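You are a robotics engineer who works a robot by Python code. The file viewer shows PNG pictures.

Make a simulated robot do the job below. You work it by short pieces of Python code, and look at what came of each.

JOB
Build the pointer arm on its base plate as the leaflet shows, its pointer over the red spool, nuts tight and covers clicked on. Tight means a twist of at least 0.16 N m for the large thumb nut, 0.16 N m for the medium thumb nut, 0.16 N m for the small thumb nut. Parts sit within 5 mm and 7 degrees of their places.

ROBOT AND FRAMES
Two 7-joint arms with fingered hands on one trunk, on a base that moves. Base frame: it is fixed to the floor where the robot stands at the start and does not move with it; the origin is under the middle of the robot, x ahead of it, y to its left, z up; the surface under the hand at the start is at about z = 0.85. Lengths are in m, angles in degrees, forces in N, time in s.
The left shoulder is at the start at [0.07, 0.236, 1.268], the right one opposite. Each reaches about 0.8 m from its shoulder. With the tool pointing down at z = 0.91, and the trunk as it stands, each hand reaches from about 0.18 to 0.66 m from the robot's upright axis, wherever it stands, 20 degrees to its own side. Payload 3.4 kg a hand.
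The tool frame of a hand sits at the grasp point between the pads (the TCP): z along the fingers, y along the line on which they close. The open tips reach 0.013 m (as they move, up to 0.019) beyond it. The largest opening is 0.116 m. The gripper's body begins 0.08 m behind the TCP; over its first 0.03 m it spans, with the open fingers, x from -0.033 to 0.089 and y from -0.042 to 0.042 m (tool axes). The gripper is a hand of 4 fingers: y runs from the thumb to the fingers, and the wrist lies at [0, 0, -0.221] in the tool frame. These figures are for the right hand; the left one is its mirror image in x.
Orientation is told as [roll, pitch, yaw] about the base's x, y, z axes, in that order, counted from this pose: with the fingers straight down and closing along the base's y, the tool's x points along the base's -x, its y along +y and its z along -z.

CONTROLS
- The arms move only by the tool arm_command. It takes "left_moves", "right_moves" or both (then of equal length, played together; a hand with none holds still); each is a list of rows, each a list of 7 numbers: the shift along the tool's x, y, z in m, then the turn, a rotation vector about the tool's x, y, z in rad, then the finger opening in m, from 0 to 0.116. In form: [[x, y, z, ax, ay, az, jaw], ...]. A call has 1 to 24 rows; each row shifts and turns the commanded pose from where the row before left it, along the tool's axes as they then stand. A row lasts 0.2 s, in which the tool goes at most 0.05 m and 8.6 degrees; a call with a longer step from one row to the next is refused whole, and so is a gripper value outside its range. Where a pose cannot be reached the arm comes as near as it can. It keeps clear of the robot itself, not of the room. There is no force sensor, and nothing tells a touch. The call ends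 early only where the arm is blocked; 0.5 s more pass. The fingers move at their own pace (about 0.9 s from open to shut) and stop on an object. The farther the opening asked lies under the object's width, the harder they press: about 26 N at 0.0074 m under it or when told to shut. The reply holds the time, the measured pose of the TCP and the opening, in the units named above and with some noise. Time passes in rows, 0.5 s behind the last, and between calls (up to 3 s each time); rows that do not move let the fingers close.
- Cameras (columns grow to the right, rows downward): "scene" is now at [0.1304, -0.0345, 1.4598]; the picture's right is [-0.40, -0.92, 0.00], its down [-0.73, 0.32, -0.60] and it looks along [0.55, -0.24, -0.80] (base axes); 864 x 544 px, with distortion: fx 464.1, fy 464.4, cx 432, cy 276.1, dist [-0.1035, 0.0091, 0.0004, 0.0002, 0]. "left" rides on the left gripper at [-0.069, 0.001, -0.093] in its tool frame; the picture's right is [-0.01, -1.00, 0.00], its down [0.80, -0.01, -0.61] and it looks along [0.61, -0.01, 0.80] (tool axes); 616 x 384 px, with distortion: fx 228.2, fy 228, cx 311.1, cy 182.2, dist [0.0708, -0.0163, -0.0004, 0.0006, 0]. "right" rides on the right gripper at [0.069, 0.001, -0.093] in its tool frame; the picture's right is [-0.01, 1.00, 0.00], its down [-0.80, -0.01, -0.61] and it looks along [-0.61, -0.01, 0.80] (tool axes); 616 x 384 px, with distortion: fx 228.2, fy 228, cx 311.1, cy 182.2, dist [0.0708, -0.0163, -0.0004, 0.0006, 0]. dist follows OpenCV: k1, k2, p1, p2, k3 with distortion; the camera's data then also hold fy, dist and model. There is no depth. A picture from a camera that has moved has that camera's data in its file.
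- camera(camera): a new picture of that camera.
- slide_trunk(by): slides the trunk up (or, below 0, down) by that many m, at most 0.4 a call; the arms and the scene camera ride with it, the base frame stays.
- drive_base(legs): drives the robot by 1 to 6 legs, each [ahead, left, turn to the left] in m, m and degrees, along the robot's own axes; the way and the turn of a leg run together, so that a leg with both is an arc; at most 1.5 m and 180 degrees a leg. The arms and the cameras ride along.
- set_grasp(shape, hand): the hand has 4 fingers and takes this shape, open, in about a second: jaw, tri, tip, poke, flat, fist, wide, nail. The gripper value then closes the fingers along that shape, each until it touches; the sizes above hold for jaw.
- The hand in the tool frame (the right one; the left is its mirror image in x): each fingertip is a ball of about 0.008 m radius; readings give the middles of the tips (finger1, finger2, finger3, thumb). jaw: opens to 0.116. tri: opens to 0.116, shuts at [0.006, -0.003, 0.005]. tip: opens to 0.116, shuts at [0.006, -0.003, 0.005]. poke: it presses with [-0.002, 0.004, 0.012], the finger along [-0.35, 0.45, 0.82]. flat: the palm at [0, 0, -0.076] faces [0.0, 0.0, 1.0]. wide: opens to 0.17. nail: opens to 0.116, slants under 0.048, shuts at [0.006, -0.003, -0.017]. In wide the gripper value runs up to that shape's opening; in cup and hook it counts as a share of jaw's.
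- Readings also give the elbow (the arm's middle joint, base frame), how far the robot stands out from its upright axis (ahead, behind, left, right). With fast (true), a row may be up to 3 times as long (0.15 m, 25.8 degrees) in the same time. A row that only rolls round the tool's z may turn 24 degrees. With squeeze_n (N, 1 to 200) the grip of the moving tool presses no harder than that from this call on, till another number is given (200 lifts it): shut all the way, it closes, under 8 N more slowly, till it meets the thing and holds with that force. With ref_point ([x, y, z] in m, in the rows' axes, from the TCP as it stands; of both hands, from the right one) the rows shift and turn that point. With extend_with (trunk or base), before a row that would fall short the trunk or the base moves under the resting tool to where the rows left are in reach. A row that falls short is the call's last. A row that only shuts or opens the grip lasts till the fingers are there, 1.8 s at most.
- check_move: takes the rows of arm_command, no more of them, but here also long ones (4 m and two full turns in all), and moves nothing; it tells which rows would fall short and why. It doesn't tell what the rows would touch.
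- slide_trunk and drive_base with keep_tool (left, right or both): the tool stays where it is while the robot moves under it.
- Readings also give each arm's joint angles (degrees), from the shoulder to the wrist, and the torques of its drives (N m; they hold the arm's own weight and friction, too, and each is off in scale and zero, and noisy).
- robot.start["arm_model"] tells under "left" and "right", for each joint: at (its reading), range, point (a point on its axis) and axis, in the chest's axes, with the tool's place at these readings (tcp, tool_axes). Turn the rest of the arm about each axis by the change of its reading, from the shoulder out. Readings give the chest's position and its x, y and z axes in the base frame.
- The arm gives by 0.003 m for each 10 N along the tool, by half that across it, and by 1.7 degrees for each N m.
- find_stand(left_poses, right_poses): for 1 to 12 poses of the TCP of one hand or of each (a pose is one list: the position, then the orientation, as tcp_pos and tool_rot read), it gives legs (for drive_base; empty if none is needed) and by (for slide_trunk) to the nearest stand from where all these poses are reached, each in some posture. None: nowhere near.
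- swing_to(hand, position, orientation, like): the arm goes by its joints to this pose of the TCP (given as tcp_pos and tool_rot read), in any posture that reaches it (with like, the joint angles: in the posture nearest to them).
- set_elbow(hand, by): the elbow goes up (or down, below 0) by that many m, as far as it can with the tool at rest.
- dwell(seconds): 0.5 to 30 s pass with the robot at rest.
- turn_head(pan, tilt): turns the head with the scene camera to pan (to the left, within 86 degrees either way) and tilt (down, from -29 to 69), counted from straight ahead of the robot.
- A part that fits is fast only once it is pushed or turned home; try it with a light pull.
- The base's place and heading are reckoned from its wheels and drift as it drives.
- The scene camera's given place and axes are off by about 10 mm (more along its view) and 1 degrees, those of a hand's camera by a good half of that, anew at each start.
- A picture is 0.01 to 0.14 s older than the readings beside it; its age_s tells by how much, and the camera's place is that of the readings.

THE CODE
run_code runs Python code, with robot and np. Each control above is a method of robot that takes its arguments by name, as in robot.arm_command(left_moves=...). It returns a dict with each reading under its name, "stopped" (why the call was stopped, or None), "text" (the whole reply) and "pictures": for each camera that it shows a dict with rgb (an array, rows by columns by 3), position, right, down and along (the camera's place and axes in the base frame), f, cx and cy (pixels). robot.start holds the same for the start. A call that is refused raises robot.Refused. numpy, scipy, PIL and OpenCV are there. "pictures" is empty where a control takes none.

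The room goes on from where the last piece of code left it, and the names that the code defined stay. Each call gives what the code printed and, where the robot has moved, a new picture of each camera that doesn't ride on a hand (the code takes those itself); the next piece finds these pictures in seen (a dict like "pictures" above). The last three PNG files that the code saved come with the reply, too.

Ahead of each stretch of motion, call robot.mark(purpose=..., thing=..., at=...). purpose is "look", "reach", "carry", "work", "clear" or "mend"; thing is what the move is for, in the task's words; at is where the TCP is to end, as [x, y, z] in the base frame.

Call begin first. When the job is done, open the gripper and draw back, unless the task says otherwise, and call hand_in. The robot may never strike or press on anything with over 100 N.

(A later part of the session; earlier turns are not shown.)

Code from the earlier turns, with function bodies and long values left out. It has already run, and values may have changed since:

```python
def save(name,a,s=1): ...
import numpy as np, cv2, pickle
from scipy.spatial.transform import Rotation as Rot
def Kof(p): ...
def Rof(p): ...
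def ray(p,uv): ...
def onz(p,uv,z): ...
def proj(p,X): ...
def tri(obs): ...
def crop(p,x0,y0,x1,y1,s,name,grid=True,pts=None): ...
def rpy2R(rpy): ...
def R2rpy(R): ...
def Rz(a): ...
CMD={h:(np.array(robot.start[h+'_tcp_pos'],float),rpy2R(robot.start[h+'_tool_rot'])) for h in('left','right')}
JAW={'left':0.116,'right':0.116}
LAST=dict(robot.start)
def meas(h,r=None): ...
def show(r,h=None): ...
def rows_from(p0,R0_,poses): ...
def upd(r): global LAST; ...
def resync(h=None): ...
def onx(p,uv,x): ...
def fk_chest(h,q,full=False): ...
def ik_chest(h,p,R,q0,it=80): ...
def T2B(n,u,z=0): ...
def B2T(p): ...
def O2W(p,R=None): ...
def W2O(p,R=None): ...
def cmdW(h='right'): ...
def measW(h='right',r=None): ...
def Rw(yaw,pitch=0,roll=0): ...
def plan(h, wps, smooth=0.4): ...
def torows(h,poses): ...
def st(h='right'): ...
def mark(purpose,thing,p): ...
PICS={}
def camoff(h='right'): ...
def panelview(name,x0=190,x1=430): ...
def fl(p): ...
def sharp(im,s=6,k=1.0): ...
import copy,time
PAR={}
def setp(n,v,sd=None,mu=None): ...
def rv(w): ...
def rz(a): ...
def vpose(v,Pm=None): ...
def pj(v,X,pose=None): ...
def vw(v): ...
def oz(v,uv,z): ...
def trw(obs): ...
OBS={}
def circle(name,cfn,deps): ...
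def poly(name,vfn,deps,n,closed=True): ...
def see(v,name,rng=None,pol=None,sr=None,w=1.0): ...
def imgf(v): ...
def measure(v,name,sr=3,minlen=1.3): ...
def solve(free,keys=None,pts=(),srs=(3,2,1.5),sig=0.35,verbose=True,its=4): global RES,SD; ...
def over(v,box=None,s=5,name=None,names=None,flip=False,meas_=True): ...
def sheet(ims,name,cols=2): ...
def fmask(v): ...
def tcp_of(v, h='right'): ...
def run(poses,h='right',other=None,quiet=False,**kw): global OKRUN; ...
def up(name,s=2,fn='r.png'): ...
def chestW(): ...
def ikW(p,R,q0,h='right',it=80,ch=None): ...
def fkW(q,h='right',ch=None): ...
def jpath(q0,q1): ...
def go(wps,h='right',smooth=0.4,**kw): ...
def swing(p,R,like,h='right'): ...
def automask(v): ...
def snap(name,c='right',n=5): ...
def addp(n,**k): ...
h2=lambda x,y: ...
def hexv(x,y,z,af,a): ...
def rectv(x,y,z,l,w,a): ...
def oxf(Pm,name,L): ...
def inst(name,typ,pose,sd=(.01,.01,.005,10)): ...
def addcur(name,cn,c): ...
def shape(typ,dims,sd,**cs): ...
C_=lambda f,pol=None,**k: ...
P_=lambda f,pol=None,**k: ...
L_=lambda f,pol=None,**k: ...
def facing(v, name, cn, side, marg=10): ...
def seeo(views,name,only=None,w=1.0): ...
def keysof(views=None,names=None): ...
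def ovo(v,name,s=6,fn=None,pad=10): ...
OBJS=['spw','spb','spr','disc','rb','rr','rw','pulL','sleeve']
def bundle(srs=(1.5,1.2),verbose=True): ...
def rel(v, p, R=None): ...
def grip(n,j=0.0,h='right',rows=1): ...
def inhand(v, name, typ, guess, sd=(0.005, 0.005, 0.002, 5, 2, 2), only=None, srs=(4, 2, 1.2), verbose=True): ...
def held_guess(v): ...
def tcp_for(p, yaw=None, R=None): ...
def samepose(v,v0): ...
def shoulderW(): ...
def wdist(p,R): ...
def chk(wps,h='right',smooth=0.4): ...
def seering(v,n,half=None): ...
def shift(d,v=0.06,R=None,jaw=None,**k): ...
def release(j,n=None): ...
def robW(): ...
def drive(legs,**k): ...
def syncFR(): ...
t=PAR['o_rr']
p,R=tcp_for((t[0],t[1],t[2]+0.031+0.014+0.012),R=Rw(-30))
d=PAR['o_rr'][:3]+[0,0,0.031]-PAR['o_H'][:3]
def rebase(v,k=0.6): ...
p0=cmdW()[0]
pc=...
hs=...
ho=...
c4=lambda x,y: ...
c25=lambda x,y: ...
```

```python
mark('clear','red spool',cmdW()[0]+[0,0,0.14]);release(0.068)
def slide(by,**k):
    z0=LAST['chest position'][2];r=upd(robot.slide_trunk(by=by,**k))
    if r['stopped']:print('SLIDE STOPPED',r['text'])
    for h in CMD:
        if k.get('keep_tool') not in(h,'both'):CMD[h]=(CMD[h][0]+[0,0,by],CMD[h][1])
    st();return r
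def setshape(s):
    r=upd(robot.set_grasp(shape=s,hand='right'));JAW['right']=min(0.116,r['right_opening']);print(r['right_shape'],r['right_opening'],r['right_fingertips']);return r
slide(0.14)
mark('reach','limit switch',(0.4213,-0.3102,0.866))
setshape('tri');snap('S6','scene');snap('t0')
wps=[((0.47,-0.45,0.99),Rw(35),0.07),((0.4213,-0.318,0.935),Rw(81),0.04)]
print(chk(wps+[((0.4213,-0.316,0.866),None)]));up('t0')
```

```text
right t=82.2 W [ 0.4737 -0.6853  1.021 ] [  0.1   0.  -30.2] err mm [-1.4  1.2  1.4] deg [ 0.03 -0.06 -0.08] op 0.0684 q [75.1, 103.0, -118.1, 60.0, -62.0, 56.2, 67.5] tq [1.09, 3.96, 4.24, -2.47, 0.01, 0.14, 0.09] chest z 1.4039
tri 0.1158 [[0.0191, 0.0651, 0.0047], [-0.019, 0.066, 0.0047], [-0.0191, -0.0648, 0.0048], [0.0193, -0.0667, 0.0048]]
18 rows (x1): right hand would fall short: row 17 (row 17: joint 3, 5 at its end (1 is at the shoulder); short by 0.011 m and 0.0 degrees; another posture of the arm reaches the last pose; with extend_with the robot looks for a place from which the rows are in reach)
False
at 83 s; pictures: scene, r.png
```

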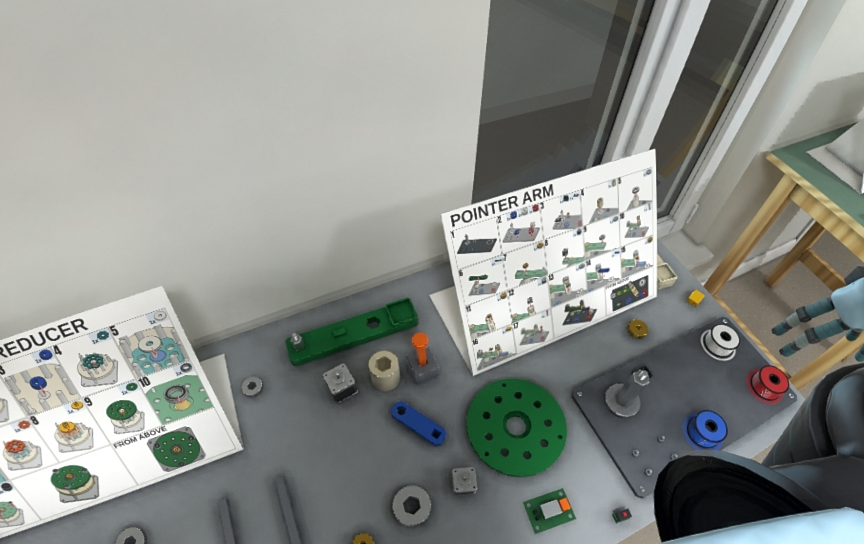

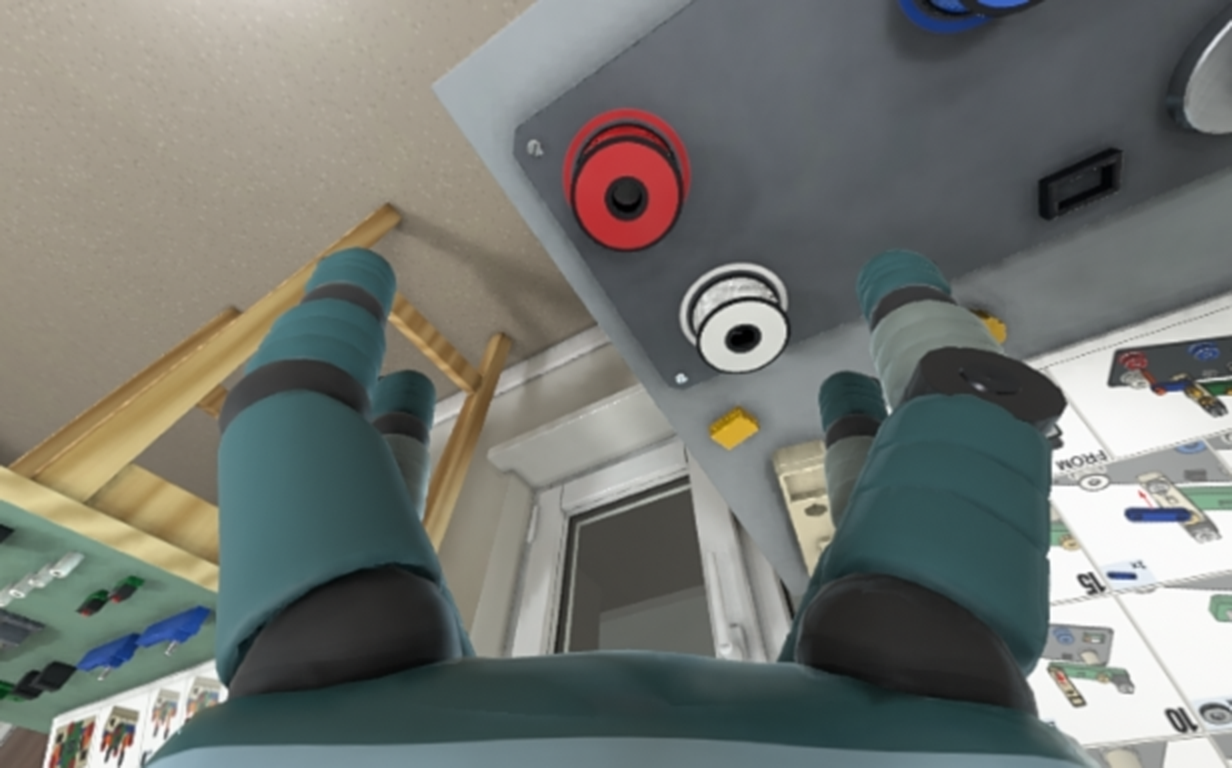

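```python
q0=np.array(LAST['right_joint angles'])
for nm,p,yaw in[('swh',(0.4213,-0.318,0.95),81),('sw',(0.4213,-0.316,0.866),81),('pocket',(0.597,-0.49,0.875),90),('pcb',(0.478,-0.22,0.862),82),('pins',(0.472,-0.415,0.88),90),('post',(0.572,-0.42,1.03),0),('post90',(0.572,-0.42,1.03),90),('sleeve',(0.787,-0.07,0.89),30)]:
    for seed in([-10,45,-30,120,-80,70,20],[-35,30,-20,125,-50,70,20]):
        q,e=ikW(p,Rw(yaw),seed);print(nm,q.round(0),round(e,4),fkW(q)[2][3].round(2))
for seed in([-10,45,-30,120,-80,70,20],[-35,30,-20,125,-50,70,20]):
    q1,e=ikW((0.4213,-0.318,0.96),Rw(81),seed,it=15);print(q1.round(0));jpath(q0,q1)
```

```text
swh [  15.  102.  -93.  136. -159.   36.   81.] 0.0 [ 0.36 -0.46  1.43]
swh [ -63.    5.   28.  136. -153.   79.   -6.] 0.0 [ 0.14 -0.23  1.26]
sw [ -25.   84.  -55.  119. -162.   36.   81.] 0.0 [ 0.37 -0.46  1.35]
sw [ -61.   26.   12.  119. -153.   60.   12.] 0.0 [ 0.17 -0.31  1.26]
pocket [-66. 114.  -0.  85. -50.  17. -16.] 0.1406 [ 0.49 -0.44  1.42]
pocket [  -7.   74.  -36.   78. -101.   46.   -4.] 0.0 [ 0.38 -0.45  1.31]
pcb [  -9.   67.  -60.  120. -157.   57.   73.] 0.0 [ 0.37 -0.43  1.27]
pcb [ -11.   66.  -57.  120. -157.   57.   72.] 0.0 [ 0.36 -0.43  1.27]
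pins [ -11.   92.  -61.  107. -128.   23.   42.] 0.0 [ 0.38 -0.46  1.39]
pins [ -52.   33.   24.  107. -137.   66.  -10.] 0.0 [ 0.21 -0.35  1.24]
post [ -46.   49.   36.  120. -122.   89.   92.] 0.0 [ 0.27 -0.41  1.27]
post [ -46.   49.   36.  120. -122.   89.   92.] 0.0 [ 0.27 -0.41  1.27]
post90 [ -46.   49.   36.  120. -122.   89.    2.] 0.0 [ 0.27 -0.41  1.27]
post90 [ -46.   49.   36.  120. -122.   89.    2.] 0.0 [ 0.27 -0.41  1.27]
sleeve [  55.   20.  -91.   63. -115.   65.  109.] 0.0 [ 0.59 -0.26  1.25]
sleeve [  55.   20.  -91.   63. -115.   65.  109.] 0.0 [ 0.59 -0.26  1.25]
[ -12.  106.  -68.  138. -163.   34.   91.]
   [ 0.472 -0.684  1.022] z [ 0.  0. -1.] elbow [ 0.33 -0.46  1.4 ] dev 0.0
   [ 0.452 -0.667  1.006] z [-0.15 -0.08 -0.99] elbow [ 0.33 -0.46  1.41] dev 0.021
   [ 0.44  -0.648  0.994] z [-0.25 -0.17 -0.95] elbow [ 0.34 -0.46  1.42] dev 0.034
   [ 0.436 -0.625  0.984] z [-0.28 -0.26 -0.92] elbow [ 0.34 -0.46  1.43] dev 0.039
   [ 0.437 -0.591  0.972] z [-0.25 -0.33 -0.91] elbow [ 0.35 -0.46  1.44] dev 0.039
   [ 0.44  -0.544  0.961] z [-0.19 -0.34 -0.92] elbow [ 0.36 -0.46  1.44] dev 0.039
   [ 0.441 -0.482  0.951] z [-0.11 -0.29 -0.95] elbow [ 0.37 -0.46  1.45] dev 0.036
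   [ 0.435 -0.405  0.949] z [-0.04 -0.17 -0.98] elbow [ 0.38 -0.46  1.45] dev 0.025
   [ 0.421 -0.318  0.96 ] z [-0. -0. -1.] elbow [ 0.39 -0.46  1.45] dev 0.0
[ -66.   16.   27.  138. -148.   74.    4.]
   [ 0.472 -0.684  1.022] z [ 0.  0. -1.] elbow [ 0.33 -0.46  1.4 ] dev 0.0
   [ 0.557 -0.598  0.988] z [-0.12  0.04 -0.99] elbow [ 0.38 -0.46  1.39] dev 0.093
   [ 0.597 -0.471  0.935] z [-0.21  0.1  -0.97] elbow [ 0.42 -0.46  1.35] dev 0.15
   [ 0.596 -0.333  0.896] z [-0.26  0.2  -0.95] elbow [ 0.43 -0.44  1.3 ] dev 0.165
   [ 0.578 -0.214  0.888] z [-0.24  0.33 -0.91] elbow [ 0.4  -0.42  1.25] dev 0.185
   [ 0.564 -0.143  0.904] z [-0.15  0.45 -0.88] elbow [ 0.35 -0.39  1.21] dev 0.22
   [ 0.554 -0.141  0.922] z [-0.01  0.47 -0.89] elbow [ 0.28 -0.35  1.2 ] dev 0.212
   [ 0.522 -0.207  0.935] z [ 0.09  0.32 -0.94] elbow [ 0.21 -0.32  1.22] dev 0.138
   [ 0.446 -0.318  0.964] z [ 0.06  0.   -1.  ] elbow [ 0.14 -0.28  1.27] dev 0.0
at 83 s; pictures: none, as the robot has not moved
```

```python
def selfmotion(p,R,seed,n=9):
    out=[];q,e=ikW(p,R,seed,it=15)
    return q,e
for p,yaw in[((0.47,-0.52,1.02),20),((0.45,-0.45,1.02),40)]:
  for seed in([0,85,-50,110,-100,50,70],[-15,72,-25,110,-100,60,60],[-30,60,0,110,-110,70,50]):
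    q1,e=ikW(p,Rw(yaw),seed,it=15);print(p,q1.round(0),round(e,4))
    pts=np.array([fkW(q0*(1-s)+q1*s)[0] for s in np.linspace(0,1,7)]);print('   ',pts.round(3).tolist())
print('self-motion at the switch and board')
for p,yaw in[((0.4213,-0.316,0.866),81),((0.478,-0.222,0.862),82),((0.4213,-0.316,0.93),81)]:
  for seed in([-10,85,-70,119,-160,36,80],[-30,70,-40,119,-155,40,60],[-45,50,-15,119,-150,50,35]):
    q1,e=ikW(p,Rw(yaw),seed,it=15);print(p,q1.round(0),round(e,4))
```

```text
(0.47, -0.52, 1.02) [  8. 120. -77. 110. -59.  23.  44.] 0.0
    [[0.472, -0.684, 1.022], [0.467, -0.667, 1.017], [0.464, -0.648, 1.017], [0.465, -0.626, 1.019], [0.467, -0.597, 1.021], [0.47, -0.563, 1.022], [0.47, -0.52, 1.02]]
(0.47, -0.52, 1.02) [  1. 121. -73. 110. -52.  20.  39.] 0.0
    [[0.472, -0.684, 1.022], [0.466, -0.668, 1.018], [0.464, -0.649, 1.019], [0.465, -0.627, 1.022], [0.468, -0.599, 1.024], [0.471, -0.564, 1.024], [0.47, -0.52, 1.02]]
(0.47, -0.52, 1.02) [ -66.   41.   54.  110. -114.   79.   49.] 0.0001
    [[0.472, -0.684, 1.022], [0.584, -0.605, 1.013], [0.643, -0.485, 0.976], [0.653, -0.384, 0.951], [0.632, -0.351, 0.948], [0.576, -0.405, 0.962], [0.47, -0.52, 1.02]]
(0.45, -0.45, 1.02) [ -5. 126. -72. 125. -87.  10.  57.] 0.0
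    [[0.472, -0.684, 1.022], [0.456, -0.67, 1.015], [0.448, -0.651, 1.015], [0.448, -0.623, 1.019], [0.453, -0.582, 1.022], [0.456, -0.525, 1.022], [0.45, -0.45, 1.02]]
(0.45, -0.45, 1.02) [-13. 127. -67. 125. -80.   5.  53.] 0.0
    [[0.472, -0.684, 1.022], [0.454, -0.672, 1.016], [0.446, -0.655, 1.019], [0.448, -0.628, 1.025], [0.454, -0.587, 1.028], [0.458, -0.528, 1.025], [0.45, -0.45, 1.02]]
(0.45, -0.45, 1.02) [ -66.   29.   52.  126. -122.   83.   34.] 0.0006
    [[0.472, -0.684, 1.022], [0.593, -0.574, 0.999], [0.642, -0.42, 0.956], [0.641, -0.294, 0.942], [0.621, -0.255, 0.952], [0.567, -0.32, 0.967], [0.45, -0.45, 1.02]]
self-motion at the switch and board
(0.4213, -0.316, 0.866) [ -11.   85.  -70.  119. -163.   35.   83.] 0.0
(0.4213, -0.316, 0.866) [ -42.   82.  -36.  119. -161.   36.   76.] 0.0
(0.4213, -0.316, 0.866) [ -65.   57.   -1.  119. -152.   46.   44.] 0.0
(0.478, -0.222, 0.862) [  -3.   68.  -66.  120. -157.   55.   75.] 0.0
(0.478, -0.222, 0.862) [ -25.   61.  -41.  120. -158.   60.   63.] 0.0
(0.478, -0.222, 0.862) [ -41.   43.  -18.  120. -162.   66.   44.] 0.0
(0.4213, -0.316, 0.93) [ -11.   98.  -69.  132. -163.   35.   88.] 0.0
(0.4213, -0.316, 0.93) [ -39.  101.  -44.  132. -164.   34.   97.] 0.0253
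(0.4213, -0.316, 0.93) [ -66.   25.   21.  133. -149.   67.   12.] 0.0529
at 83 s; pictures: none, as the robot has not moved
```

```python
drive([[-0.13,0,0]]);snap('S7','scene')
for v in['S6','S7']:seeo(v,'disc');seeo(v,'pulL');seeo(v,'spwP')
seeo('t0','spwP');inst('sprP','spool',[*PAR['o_rr'][:2],0.889,0],(.002,.002,.003,1e-4));inst('spbP','spool',[*PAR['o_rb'][:2],0.889,0],(.002,.002,.003,1e-4))
seeo(['t0','S6','S7'],'sprP');seeo(['S3','S7','S6'],'spbP')
solve(['fr4'],keys=keysof(['S7'],['disc','pulL']),srs=(6,3,1.5))
OBJS+=['spwP','sprP','spbP'];bundle((2,1.5),verbose=False);syncFR();print(PAR['fr3'],PAR['fr4'],PAR['o_spwP'],PAR['o_sprP'],PAR['o_spbP'],PAR['cal_right'])
wps=[((0.42,-0.44,0.99),Rw(35),0.07),((0.4213,-0.318,0.925),Rw(81),0.04)]
print(chk(wps+[((0.4213,-0.316,0.866),None),((0.4213,-0.316,0.92),None),((0.52,-0.42,1.0),Rw(86)),((0.597,-0.49,0.99),Rw(90)),((0.597,-0.49,0.875),None),((0.597,-0.49,0.99),Rw(90)),((0.52,-0.40,1.0),Rw(86)),((0.478,-0.222,0.92),Rw(82)),((0.478,-0.222,0.86),Rw(82))]))
```

```text
(array([0.1691, 0.0467]), np.float64(-0.0534195176441461))
right t=84.9 W [ 0.3383 -0.6852  1.0214] [  0.2  -0.3 -30.1] err mm [-1.2 -1.9  1.8] deg [-0.04 -0.37  0.12] op 0.1161 q [75.1, 103.1, -118.0, 60.0, -62.0, 56.2, 67.5] tq [1.12, 2.83, 3.91, -2.74, 0.13, 0.13, 0.1] chest z 1.4037
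med|r| {'S7': 0.09}
fr4 [ 0.001  -0.0007  8.8733] sd [0.0002 0.0006 0.0563]
[ 0.0001 -0.0007  8.8395] [ 0.0008 -0.001   8.9016] [ 0.5814 -0.6666  0.8881 -0.    ] [ 0.4748 -0.6855  0.8885 -0.    ] [ 0.4651 -0.5151  0.8888 -0.    ] [-0.0021  0.0002 -0.0048  0.0011 -0.0011 -0.008 ]
True
at 85 s; pictures: scene
```

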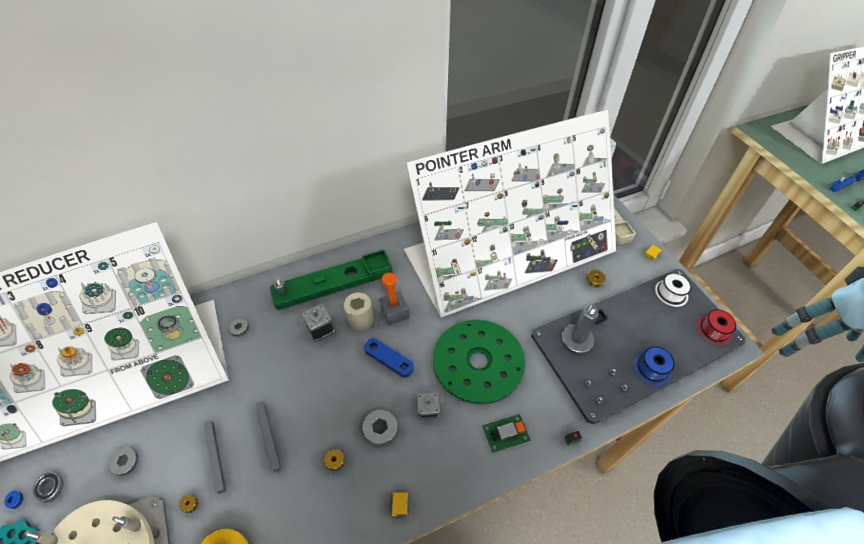

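```python
wps=[((0.42,-0.44,0.99),Rw(35),0.07),((0.4213,-0.316,0.915),Rw(81),0.034)]
go(wps);snap('s1');print(LAST['right_fingertips'],LAST['right_elbow']);up('s1')
```

```text
right t=88.9 W [ 0.4223 -0.3167  0.9174] [ 0.  -0.1 81.2] err mm [ 1.  -0.7  2.4] deg [ 0.1  -0.02  0.2 ] op 0.0339 q [57.3, 84.7, -114.3, 118.8, -129.3, 44.8, 60.6] tq [4.28, 3.87, 3.62, 1.41, 0.02, 0.14, 0.1] chest z 1.4044
[[0.0192, 0.0247, 0.0053], [-0.0184, 0.0255, 0.0049], [-0.0189, -0.0236, 0.0049], [0.0192, -0.0249, 0.0042]] [0.2018, -0.4966, 1.3684]
at 89 s; pictures: scene, r.png
```

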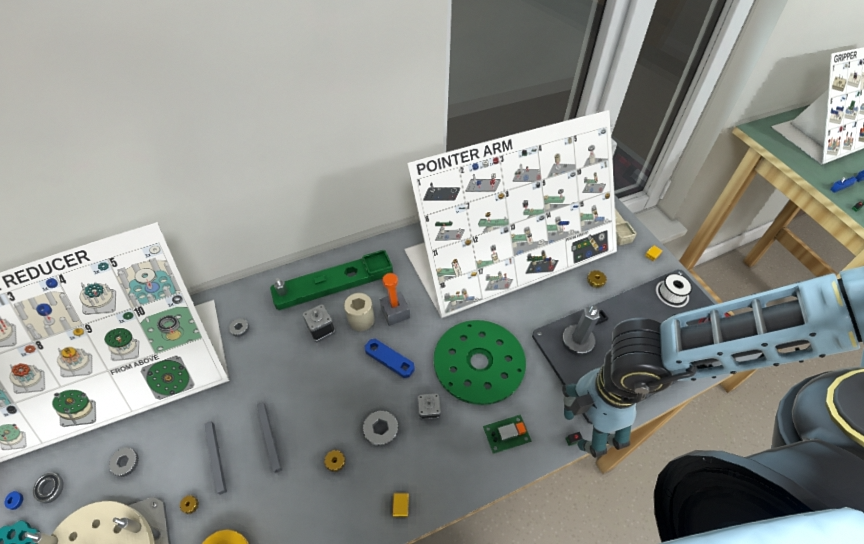

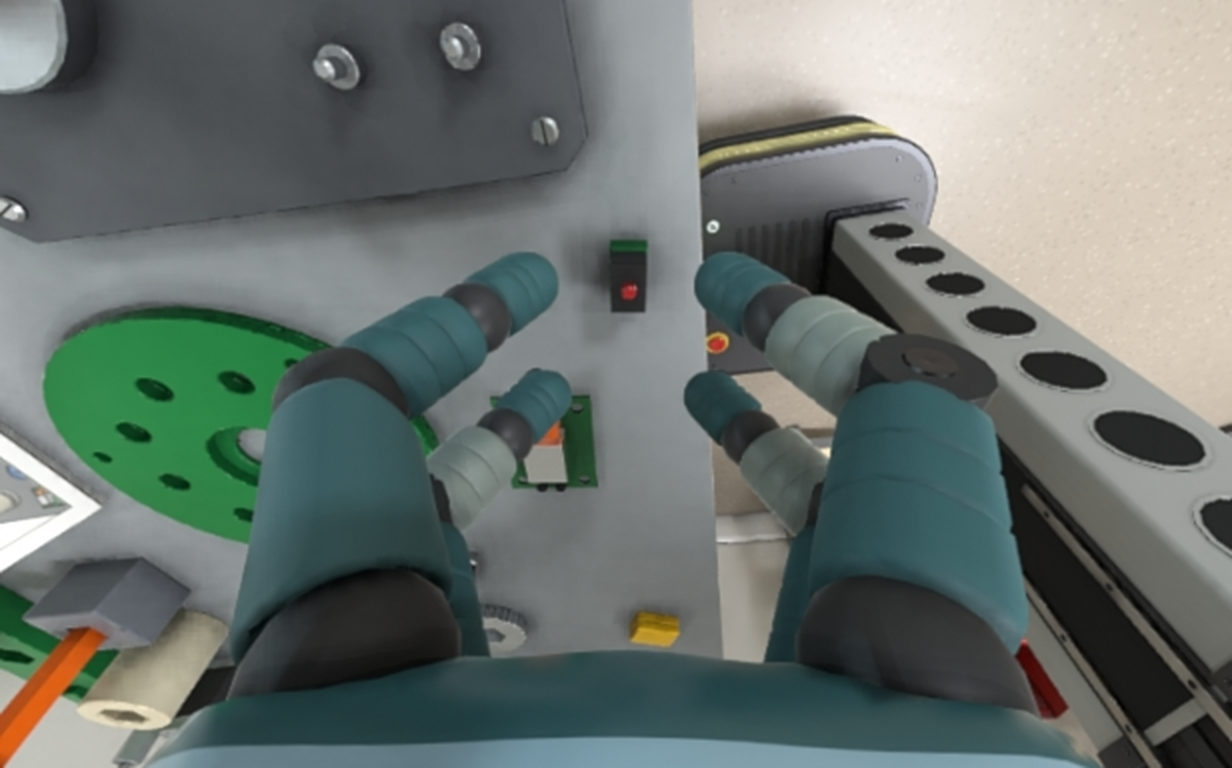

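```python
go([((0.4213,-0.320,0.892),None,0.022,0.06)],smooth=0.2);snap('s2');print(LAST['right_fingertips'])
sheet([crop(PICS['s1'],290,110,340,165,10,None),crop(PICS['s2'],230,100,400,230,5,None)],'a.png')
```

```text
right t=90.6 W [ 0.4216 -0.3199  0.894 ] [ 0.   0.  81.2] err mm [0.3 0.1 2. ] deg [0.  0.  0.2] op 0.0224 q [55.1, 81.0, -114.9, 114.0, -130.5, 41.6, 62.1] tq [3.87, 4.84, 3.04, 1.19, 0.03, 0.06, 0.03] chest z 1.4044
[[0.0188, 0.0184, 0.0033], [-0.0183, 0.0189, 0.0043], [-0.0189, -0.0191, 0.0048], [0.0192, -0.0196, 0.0037]]
at 91 s; pictures: scene, a.png
```

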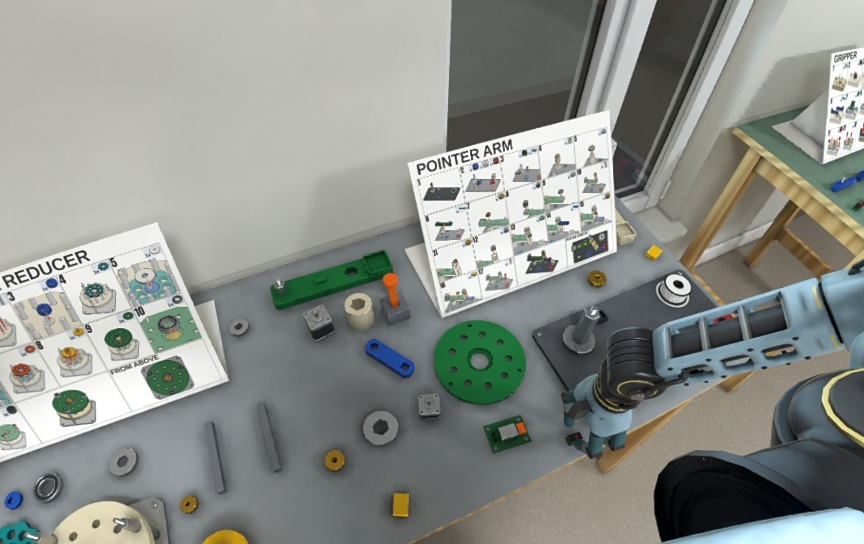

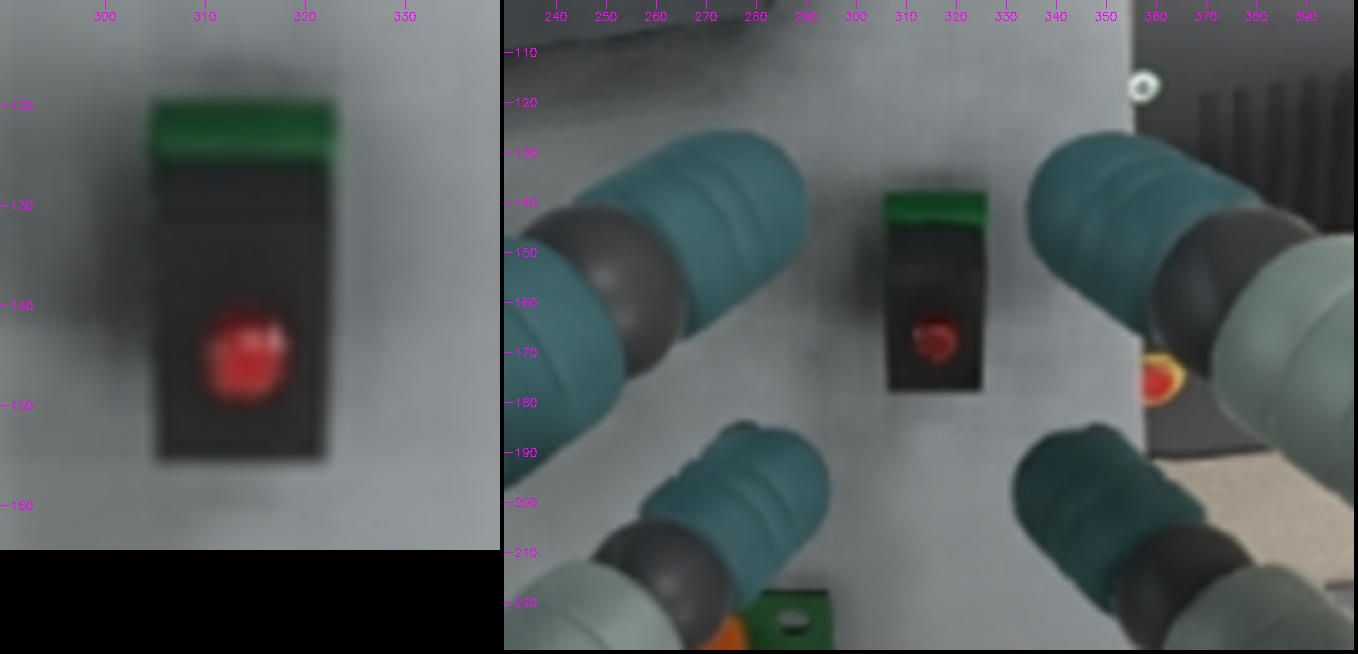

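```python
def seg(a,b): return np.array([a,b],float)
# switch: origin at the middle of the black top, x along its length (toward -u end at yaw -99)
print(trw([('s1',(305,155.6)),('s2',(306.3,177.6)),('S1',(630.5,449))]),trw([('s1',(322.2,155.6)),('s2',(325.3,177.6))]))
print(trw([('s1',(304.5,119.3)),('s2',(305.6,137.8)),('R0',(306.3,35.5))]),trw([('s1',(314,145.5)),('s2',(315.8,168.5)),('S1',(637.8,452.2)),('R0',(311.3,43.8))]))
shape('sw',[.020,.012,.022,.0135,.014,.004],[.002,.001,.002,.001,.003,.002],
  top=P_(lambda d:rectv(0,0,0,d[0],d[1],0),1,side='far'),
  base=P_(lambda d:rectv(0,0,-d[4],d[2],d[3],0),1,side='near'),
  join=P_(lambda d:rectv(0,0,-d[4]+d[5],d[0],d[1],0),[-.5,1,-.3],side='near'),
  btop=P_(lambda d:rectv(0,0,-d[4]+d[5],d[2],d[3],0),1,side='far',opt=1))
inst('sw','sw',[.4213,-.3102,.862,-99])
shape('pcb',[.068,.048,.027,.017,.0033,.028,.020,.012],[.001]*8,
  out=P_(lambda d:rectv(0,0,0,d[0],d[1],0),[1,.4,1],side='far'),
  outn=P_(lambda d:rectv(0,0,-.002,d[0],d[1],0),[1,.4,1],side='near'),
  sink=P_(lambda d:rectv(0,0,d[7],d[5],d[6],0),[-1,-.6,-1],side='far'),
  **{'h%d'%i:C_(lambda d,s=s:(s[0]*d[2],s[1]*d[3],0,d[4]),[-1,.3,-1],side='near',sr=2) for i,s in enumerate(((1,1),(-1,1),(-1,-1),(1,-1)))})
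inst('pcb','pcb',[.478,-.2163,.850,-97.9])
shape('pins',[.027,.017,.005,.005,.0023,.012],[.0005,.0005,.001,.002,.0005,.002],
  **{'s%d'%i:C_(lambda d,s=s:(s[0]*d[0],s[1]*d[1],d[3],d[2]),-1,sr=2,side='near') for i,s in enumerate(((1,1),(-1,1),(-1,-1),(1,-1)))},
  **{'t%d'%i:C_(lambda d,s=s:(s[0]*d[0],s[1]*d[1],d[5],d[4]),-1,sr=2,side='far') for i,s in enumerate(((1,1),(-1,1),(-1,-1),(1,-1)))})
inst('pins','pins',[.4722,-.4119,.858,-90.3])
shape('pocket',[.031,.022,.025,.016,.006],[.002]*5,out=P_(lambda d:rectv(0,0,d[4],d[0],d[1],0),1,side='far'),foot=P_(lambda d:rectv(0,0,0,d[0],d[1],0),1,side='near'),inn=P_(lambda d:rectv(0,0,d[4],d[2],d[3],0),None,opt=1))
inst('pocket','pocket',[.597,-.486,.858,-90.3])
shape('post',[.022,.093,.028,.006,.0042,.108],[.002,.003,.003,.002,.001,.003],
  fl=C_(lambda d:(0,0,d[3],d[2]),-1),hexb=P_(lambda d:hexv(0,0,d[3],d[0],0),1,side='near'),hext=P_(lambda d:hexv(0,0,d[1],d[0],0),None,opt=1),stud=C_(lambda d:(0,0,d[5],d[4]),None,opt=1))
inst('post','post',[.572,-.421,.858,-90.3])
sheet([ovo('s1','sw',8),ovo('s2','sw',8),ovo('S1','sw',10),ovo('w5','pcb',4),ovo('b3','pins',3),ovo('s1','pins',3)],'a.png',3)
sheet([ovo('w5','post',4),ovo('R1','post',8),ovo('S1','post',6),ovo('w5','pocket',6),ovo('t0','pocket',6),ovo('R1','pocket',8)],'b.png',3)
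```

```text
(array([ 0.4302, -0.3039,  0.8704]), [array([ 1.7, -0.8]), array([0.1, 0.5]), array([-0.6, -0.9])]) (array([ 0.4188, -0.2983,  0.8649]), [array([ 0.9, -0.1]), array([-1. ,  0.1])])
(array([ 0.4241, -0.3202,  0.8446]), [array([ 7.3, -1.2]), array([ 6.2, -1. ]), array([-0.9,  7. ])]) (array([ 0.4224, -0.3103,  0.8699]), [array([ 2.2, -0.2]), array([ 1. , -0.3]), array([-0.6, -0.8]), array([-0.2,  0.7])])
at 91 s; pictures: a.png, b.png
```

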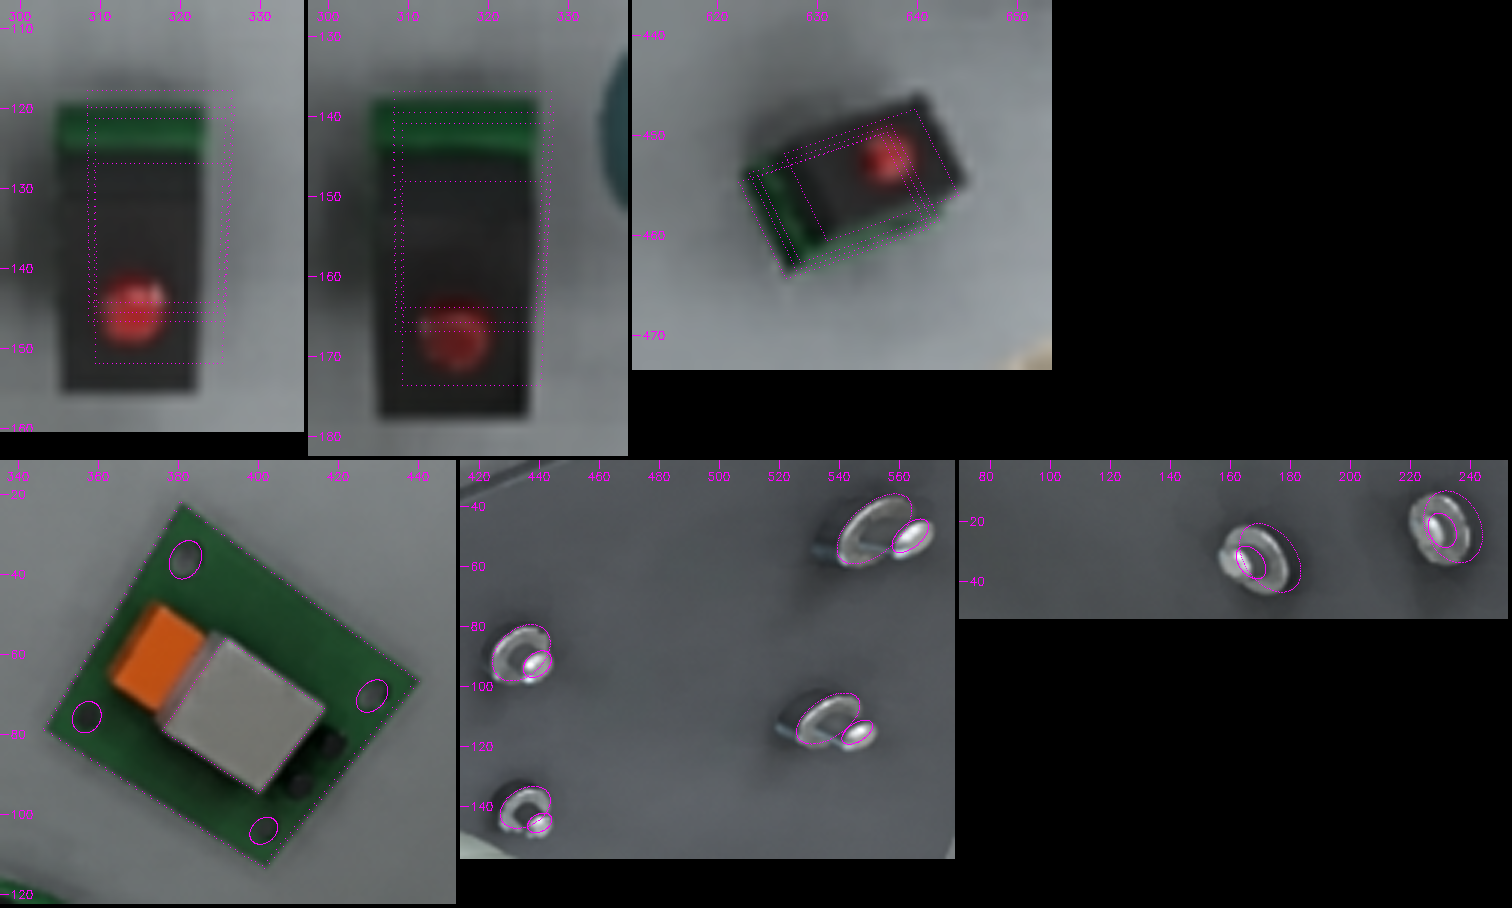

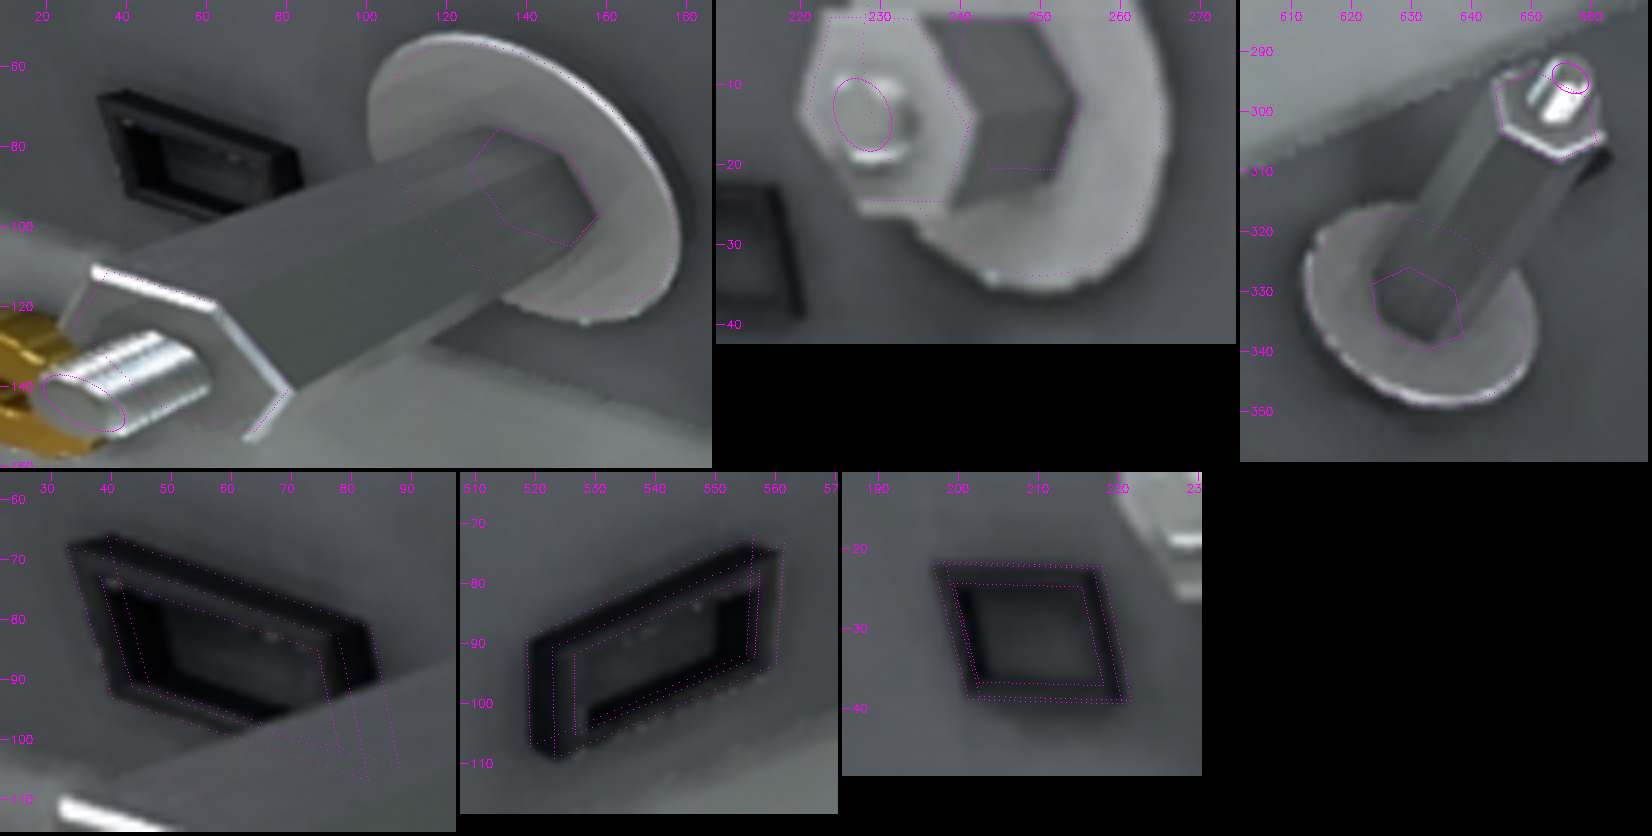

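```python
setp('d_sw',[.020,.0122,.022,.0135,.018,.005],[.002,.001,.002,.001,.003,.002]);setp('o_sw',[.4213,-.3102,.866,-99],(.01,.01,.005,10))
setp('d_post',[.023,.093,.029,.006,.0042,.108],[.002,.003,.003,.002,.001,.003])
seeo(['s1','s2'],'sw');seeo(['s1','s2'],'pins');seeo(['s1','s2'],'disc',['out'])
setp('fr4',PAR['fr4'],[.01,.01,1]);PAR['fr4'][0]-=0.002
solve(['fr4','v_s1','v_s2'],keys=keysof(['s1','s2']),srs=(3,2))
seeo(['S1','S0','R0'],'sw');seeo(['b3','b4'],'pins');seeo(['w5','S1','S0','R0','S5','S6','S7'],'pcb');seeo(['w5','t0','R1','R0'],'pocket');seeo(['w5','R1','R0','S1','S0','S6','S7'],'post')
for k in keysof(['b4'],['pins']):
    if k[1][-1] in'1':pass
for k in keysof(['w5'],['pocket']):OBS[k]['rng']=[r for r in OBS[k]['rng'] if (k[1].endswith('foot') or r[0] in(3,))]
for v in['w5','R1','R0','S1','S0','S6','S7']:OBS[(v,'post.fl')]['rng']=facing(v,'post','fl','near',-25)
OBJS+=['sw','pcb','pins','pocket','post'];t0=time.time();bundle((2,1.5,1.2),verbose=False);syncFR();print(time.time()-t0)
for n in['sw','pcb','pins','pocket','post']:print(n,PAR['o_'+n],SD['o_'+n],PAR['d_'+n])
print(PAR['cal_right'],PAR['fr4'],[(v,(PAR['v_'+v]*1000).round(1)) for v in['s1','s2','S6','S7','t0']])
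sheet([ovo('s1','sw',8),ovo('s2','sw',8),ovo('S1','sw',10),ovo('w5','pcb',4),ovo('b3','pins',3),ovo('s1','pins',3)],'a.png',3)
sheet([ovo('w5','post',4),ovo('R1','post',8),ovo('S1','post',6),ovo('w5','pocket',6),ovo('t0','pocket',6),ovo('R1','pocket',8)],'b.png',3)
```

```text
med|r| {'s1': 0.25, 's2': 0.27}
fr4 [-0.0028 -0.002   9.09  ] sd [0.0005 0.0006 0.0562]
25.11781406402588
sw [  0.4222  -0.3103   0.8661 -99.0573] [0.0003 0.0003 0.0007 0.3648] [0.0206 0.0129 0.022  0.0146 0.0169 0.0084]
pcb [  0.4782  -0.2163   0.8504 -97.7273] [0.0002 0.0003 0.0007 0.0811] [0.0679 0.0478 0.0269 0.017  0.0029 0.0275 0.0201 0.0122]
pins [  0.4723  -0.4125   0.859  -90.4639] [0.0003 0.0003 0.0015 0.0588] [0.027  0.017  0.005  0.0048 0.0025 0.0123]
pocket [  0.5967  -0.4864   0.8579 -90.5094] [0.0003 0.0004 0.0007 0.3502] [0.03   0.0216 0.025  0.016  0.0066]
post [  0.5723  -0.4211   0.8603 -90.668 ] [0.0003 0.0003 0.002  1.1511] [0.0237 0.093  0.0301 0.0064 0.0042 0.108 ]
[-0.0021  0.0003 -0.0047  0.0015 -0.0008 -0.0084] [-0.0004 -0.0012  8.9017] [('s1', array([-0.9, -0.3,  0.3, -0.2, -0.3,  0.7])), ('s2', array([ 0.6,  0.4, -0.4, -0.1,  1. , -0.4])), ('S6', array([ 0.2,  0.2, -0. , -0. ,  0.2, -0.3])), ('S7', array([ 0.3, -0.1,  0.1, -0.1, -0.6,  0.3])), ('t0', array([ 0. ,  0. , -0.2, -0.2, -0.1,  1.2]))]
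at 91 s; pictures: a.png, b.png
```

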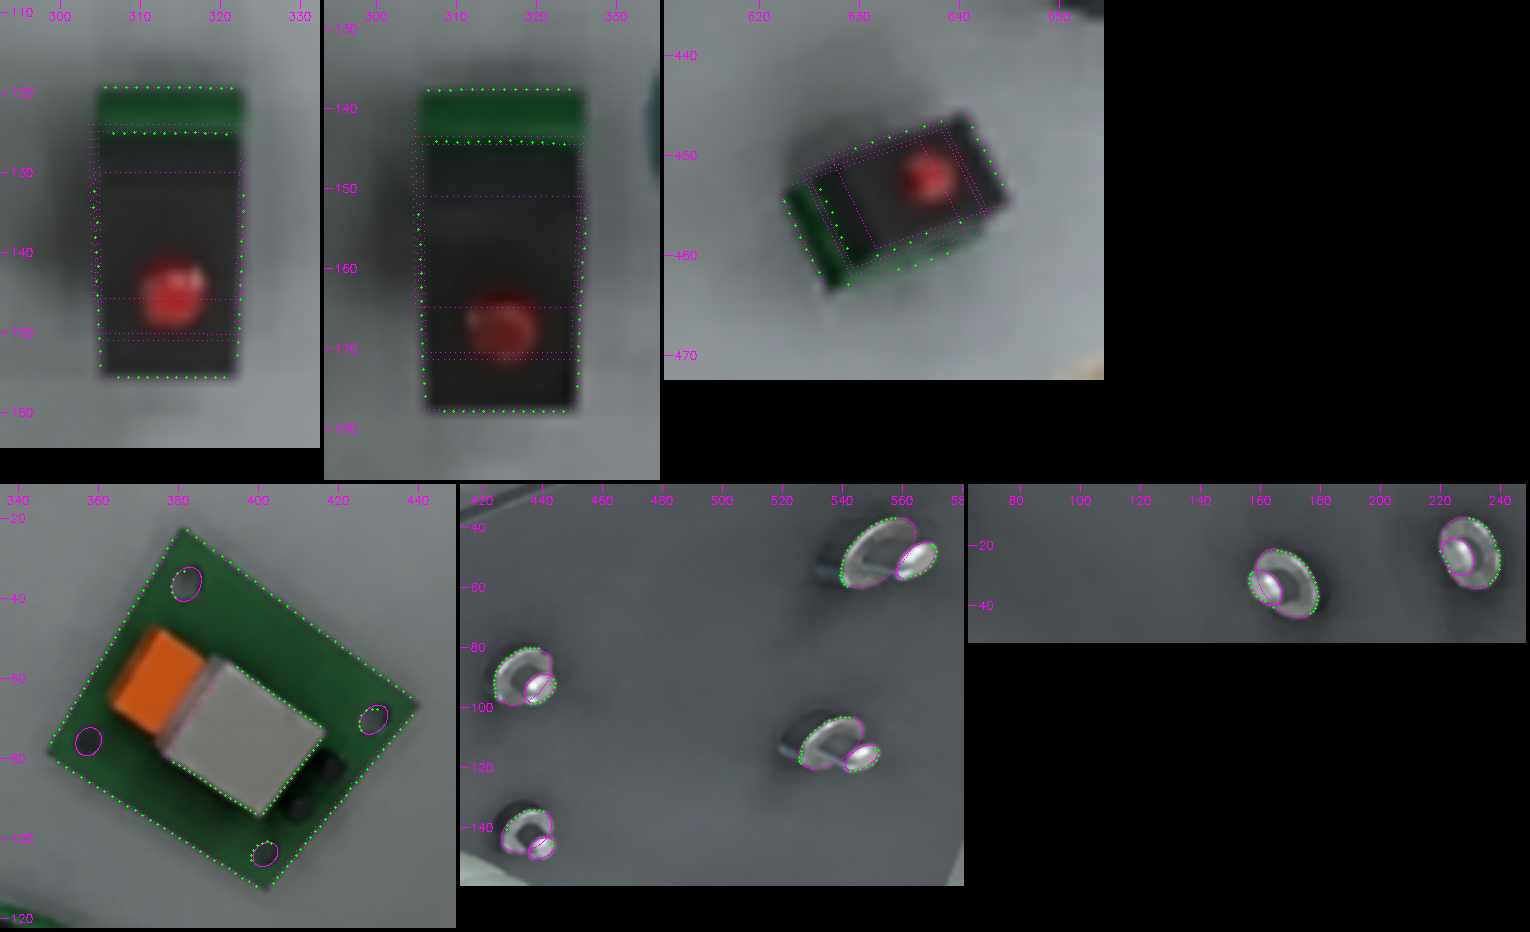

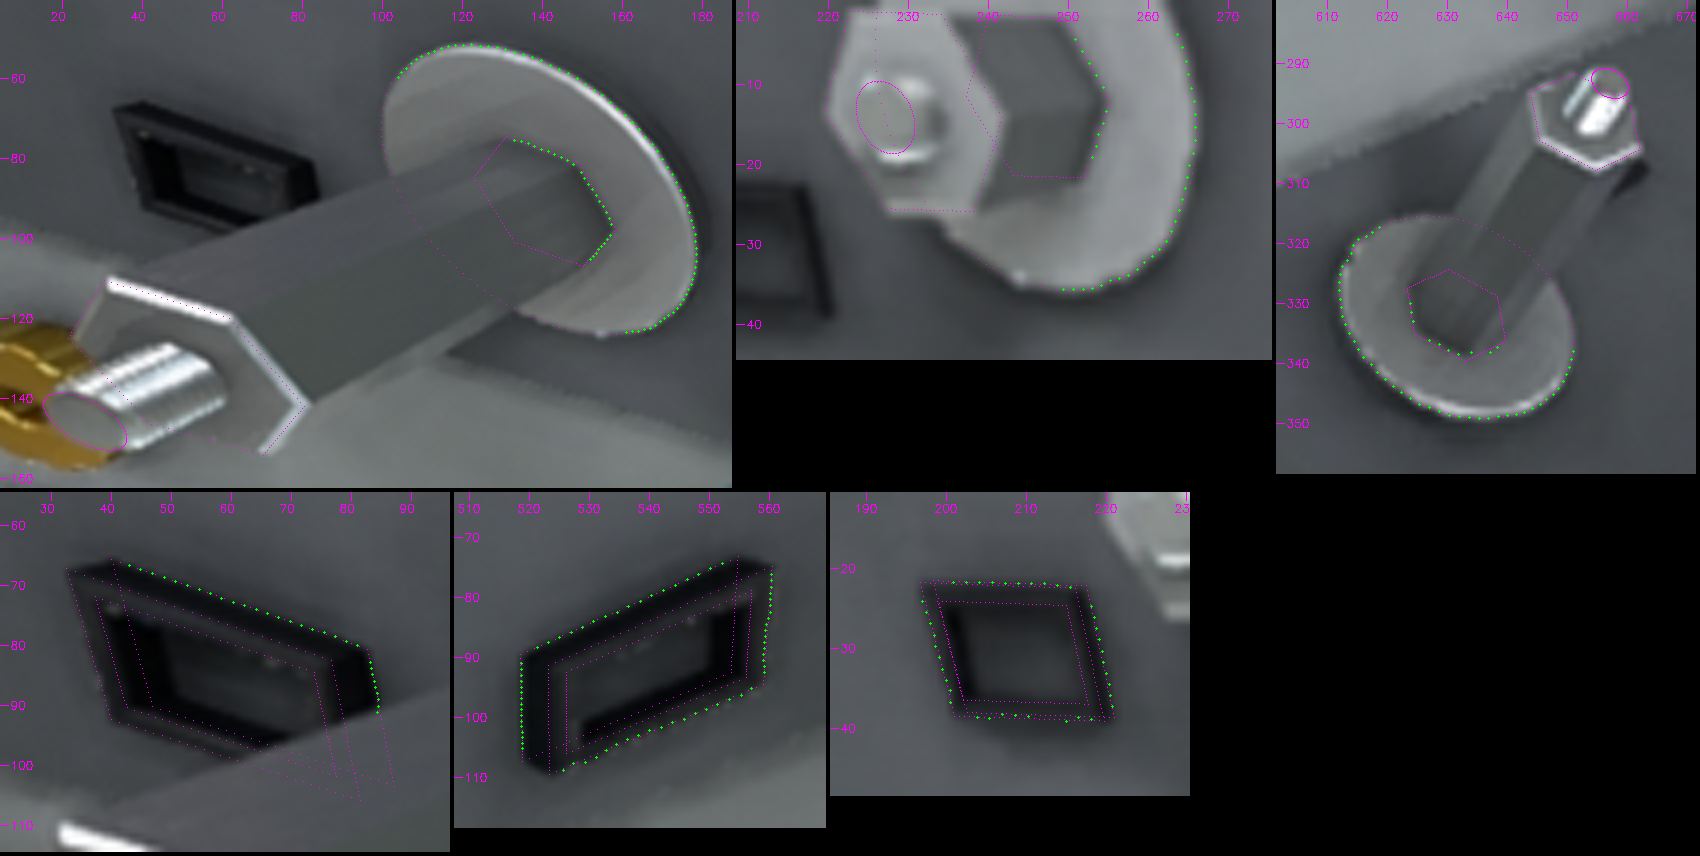

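```python
def Ry(a): return rv(np.radians([0,a,0]))
rebase('s2');o=PAR['o_sw'];R=Rw(o[3]+180)@Ry(10)
FARP=np.array([-0.0188,0,0.0045]);NEARP=np.array([0.019,0,0.0045])
p=np.array([o[0],o[1],0.8625])-R@FARP;print(p)
p,R=rel('s2',p,R)
go([(p+[0,0,0.014],R,None,0.06),(p,R,None,0.04)],smooth=0.2);snap('s3')
seeo('s3','sw',['top']);seeo('s3','pins');solve(['v_s3'],keys=keysof(['s3']),srs=(3,1.5))
t,Rt=tcp_of('s3');print('switch top in tool mm',Rt.T@(PAR['o_sw'][:3]-t)*1000,[t+Rt@np.array(f) for f in LAST['right_fingertips']]);up('s3')
```

```text
[ 0.4194 -0.3278  0.8702]
right t=91.9 W [ 0.4188 -0.3295  0.8694] [-0.4 10.  81. ] err mm [-0.6 -1.7 -0.8] deg [-0.08 -0.35  0.14] op 0.023 q [51.8, 72.9, -114.9, 110.2, -140.3, 50.8, 73.9] tq [3.64, 3.58, 2.45, 1.07, 0.18, 0.16, 0.09] chest z 1.4045
med|r| {'s3': 0.13}
switch top in tool mm [-20.0307   0.1879   0.2896] [array([ 0.3975, -0.3456,  0.8692]), array([ 0.4034, -0.3098,  0.8623]), array([ 0.441 , -0.3152,  0.8619]), array([ 0.4357, -0.3521,  0.8697])]
at 92 s; pictures: scene, r.png
```

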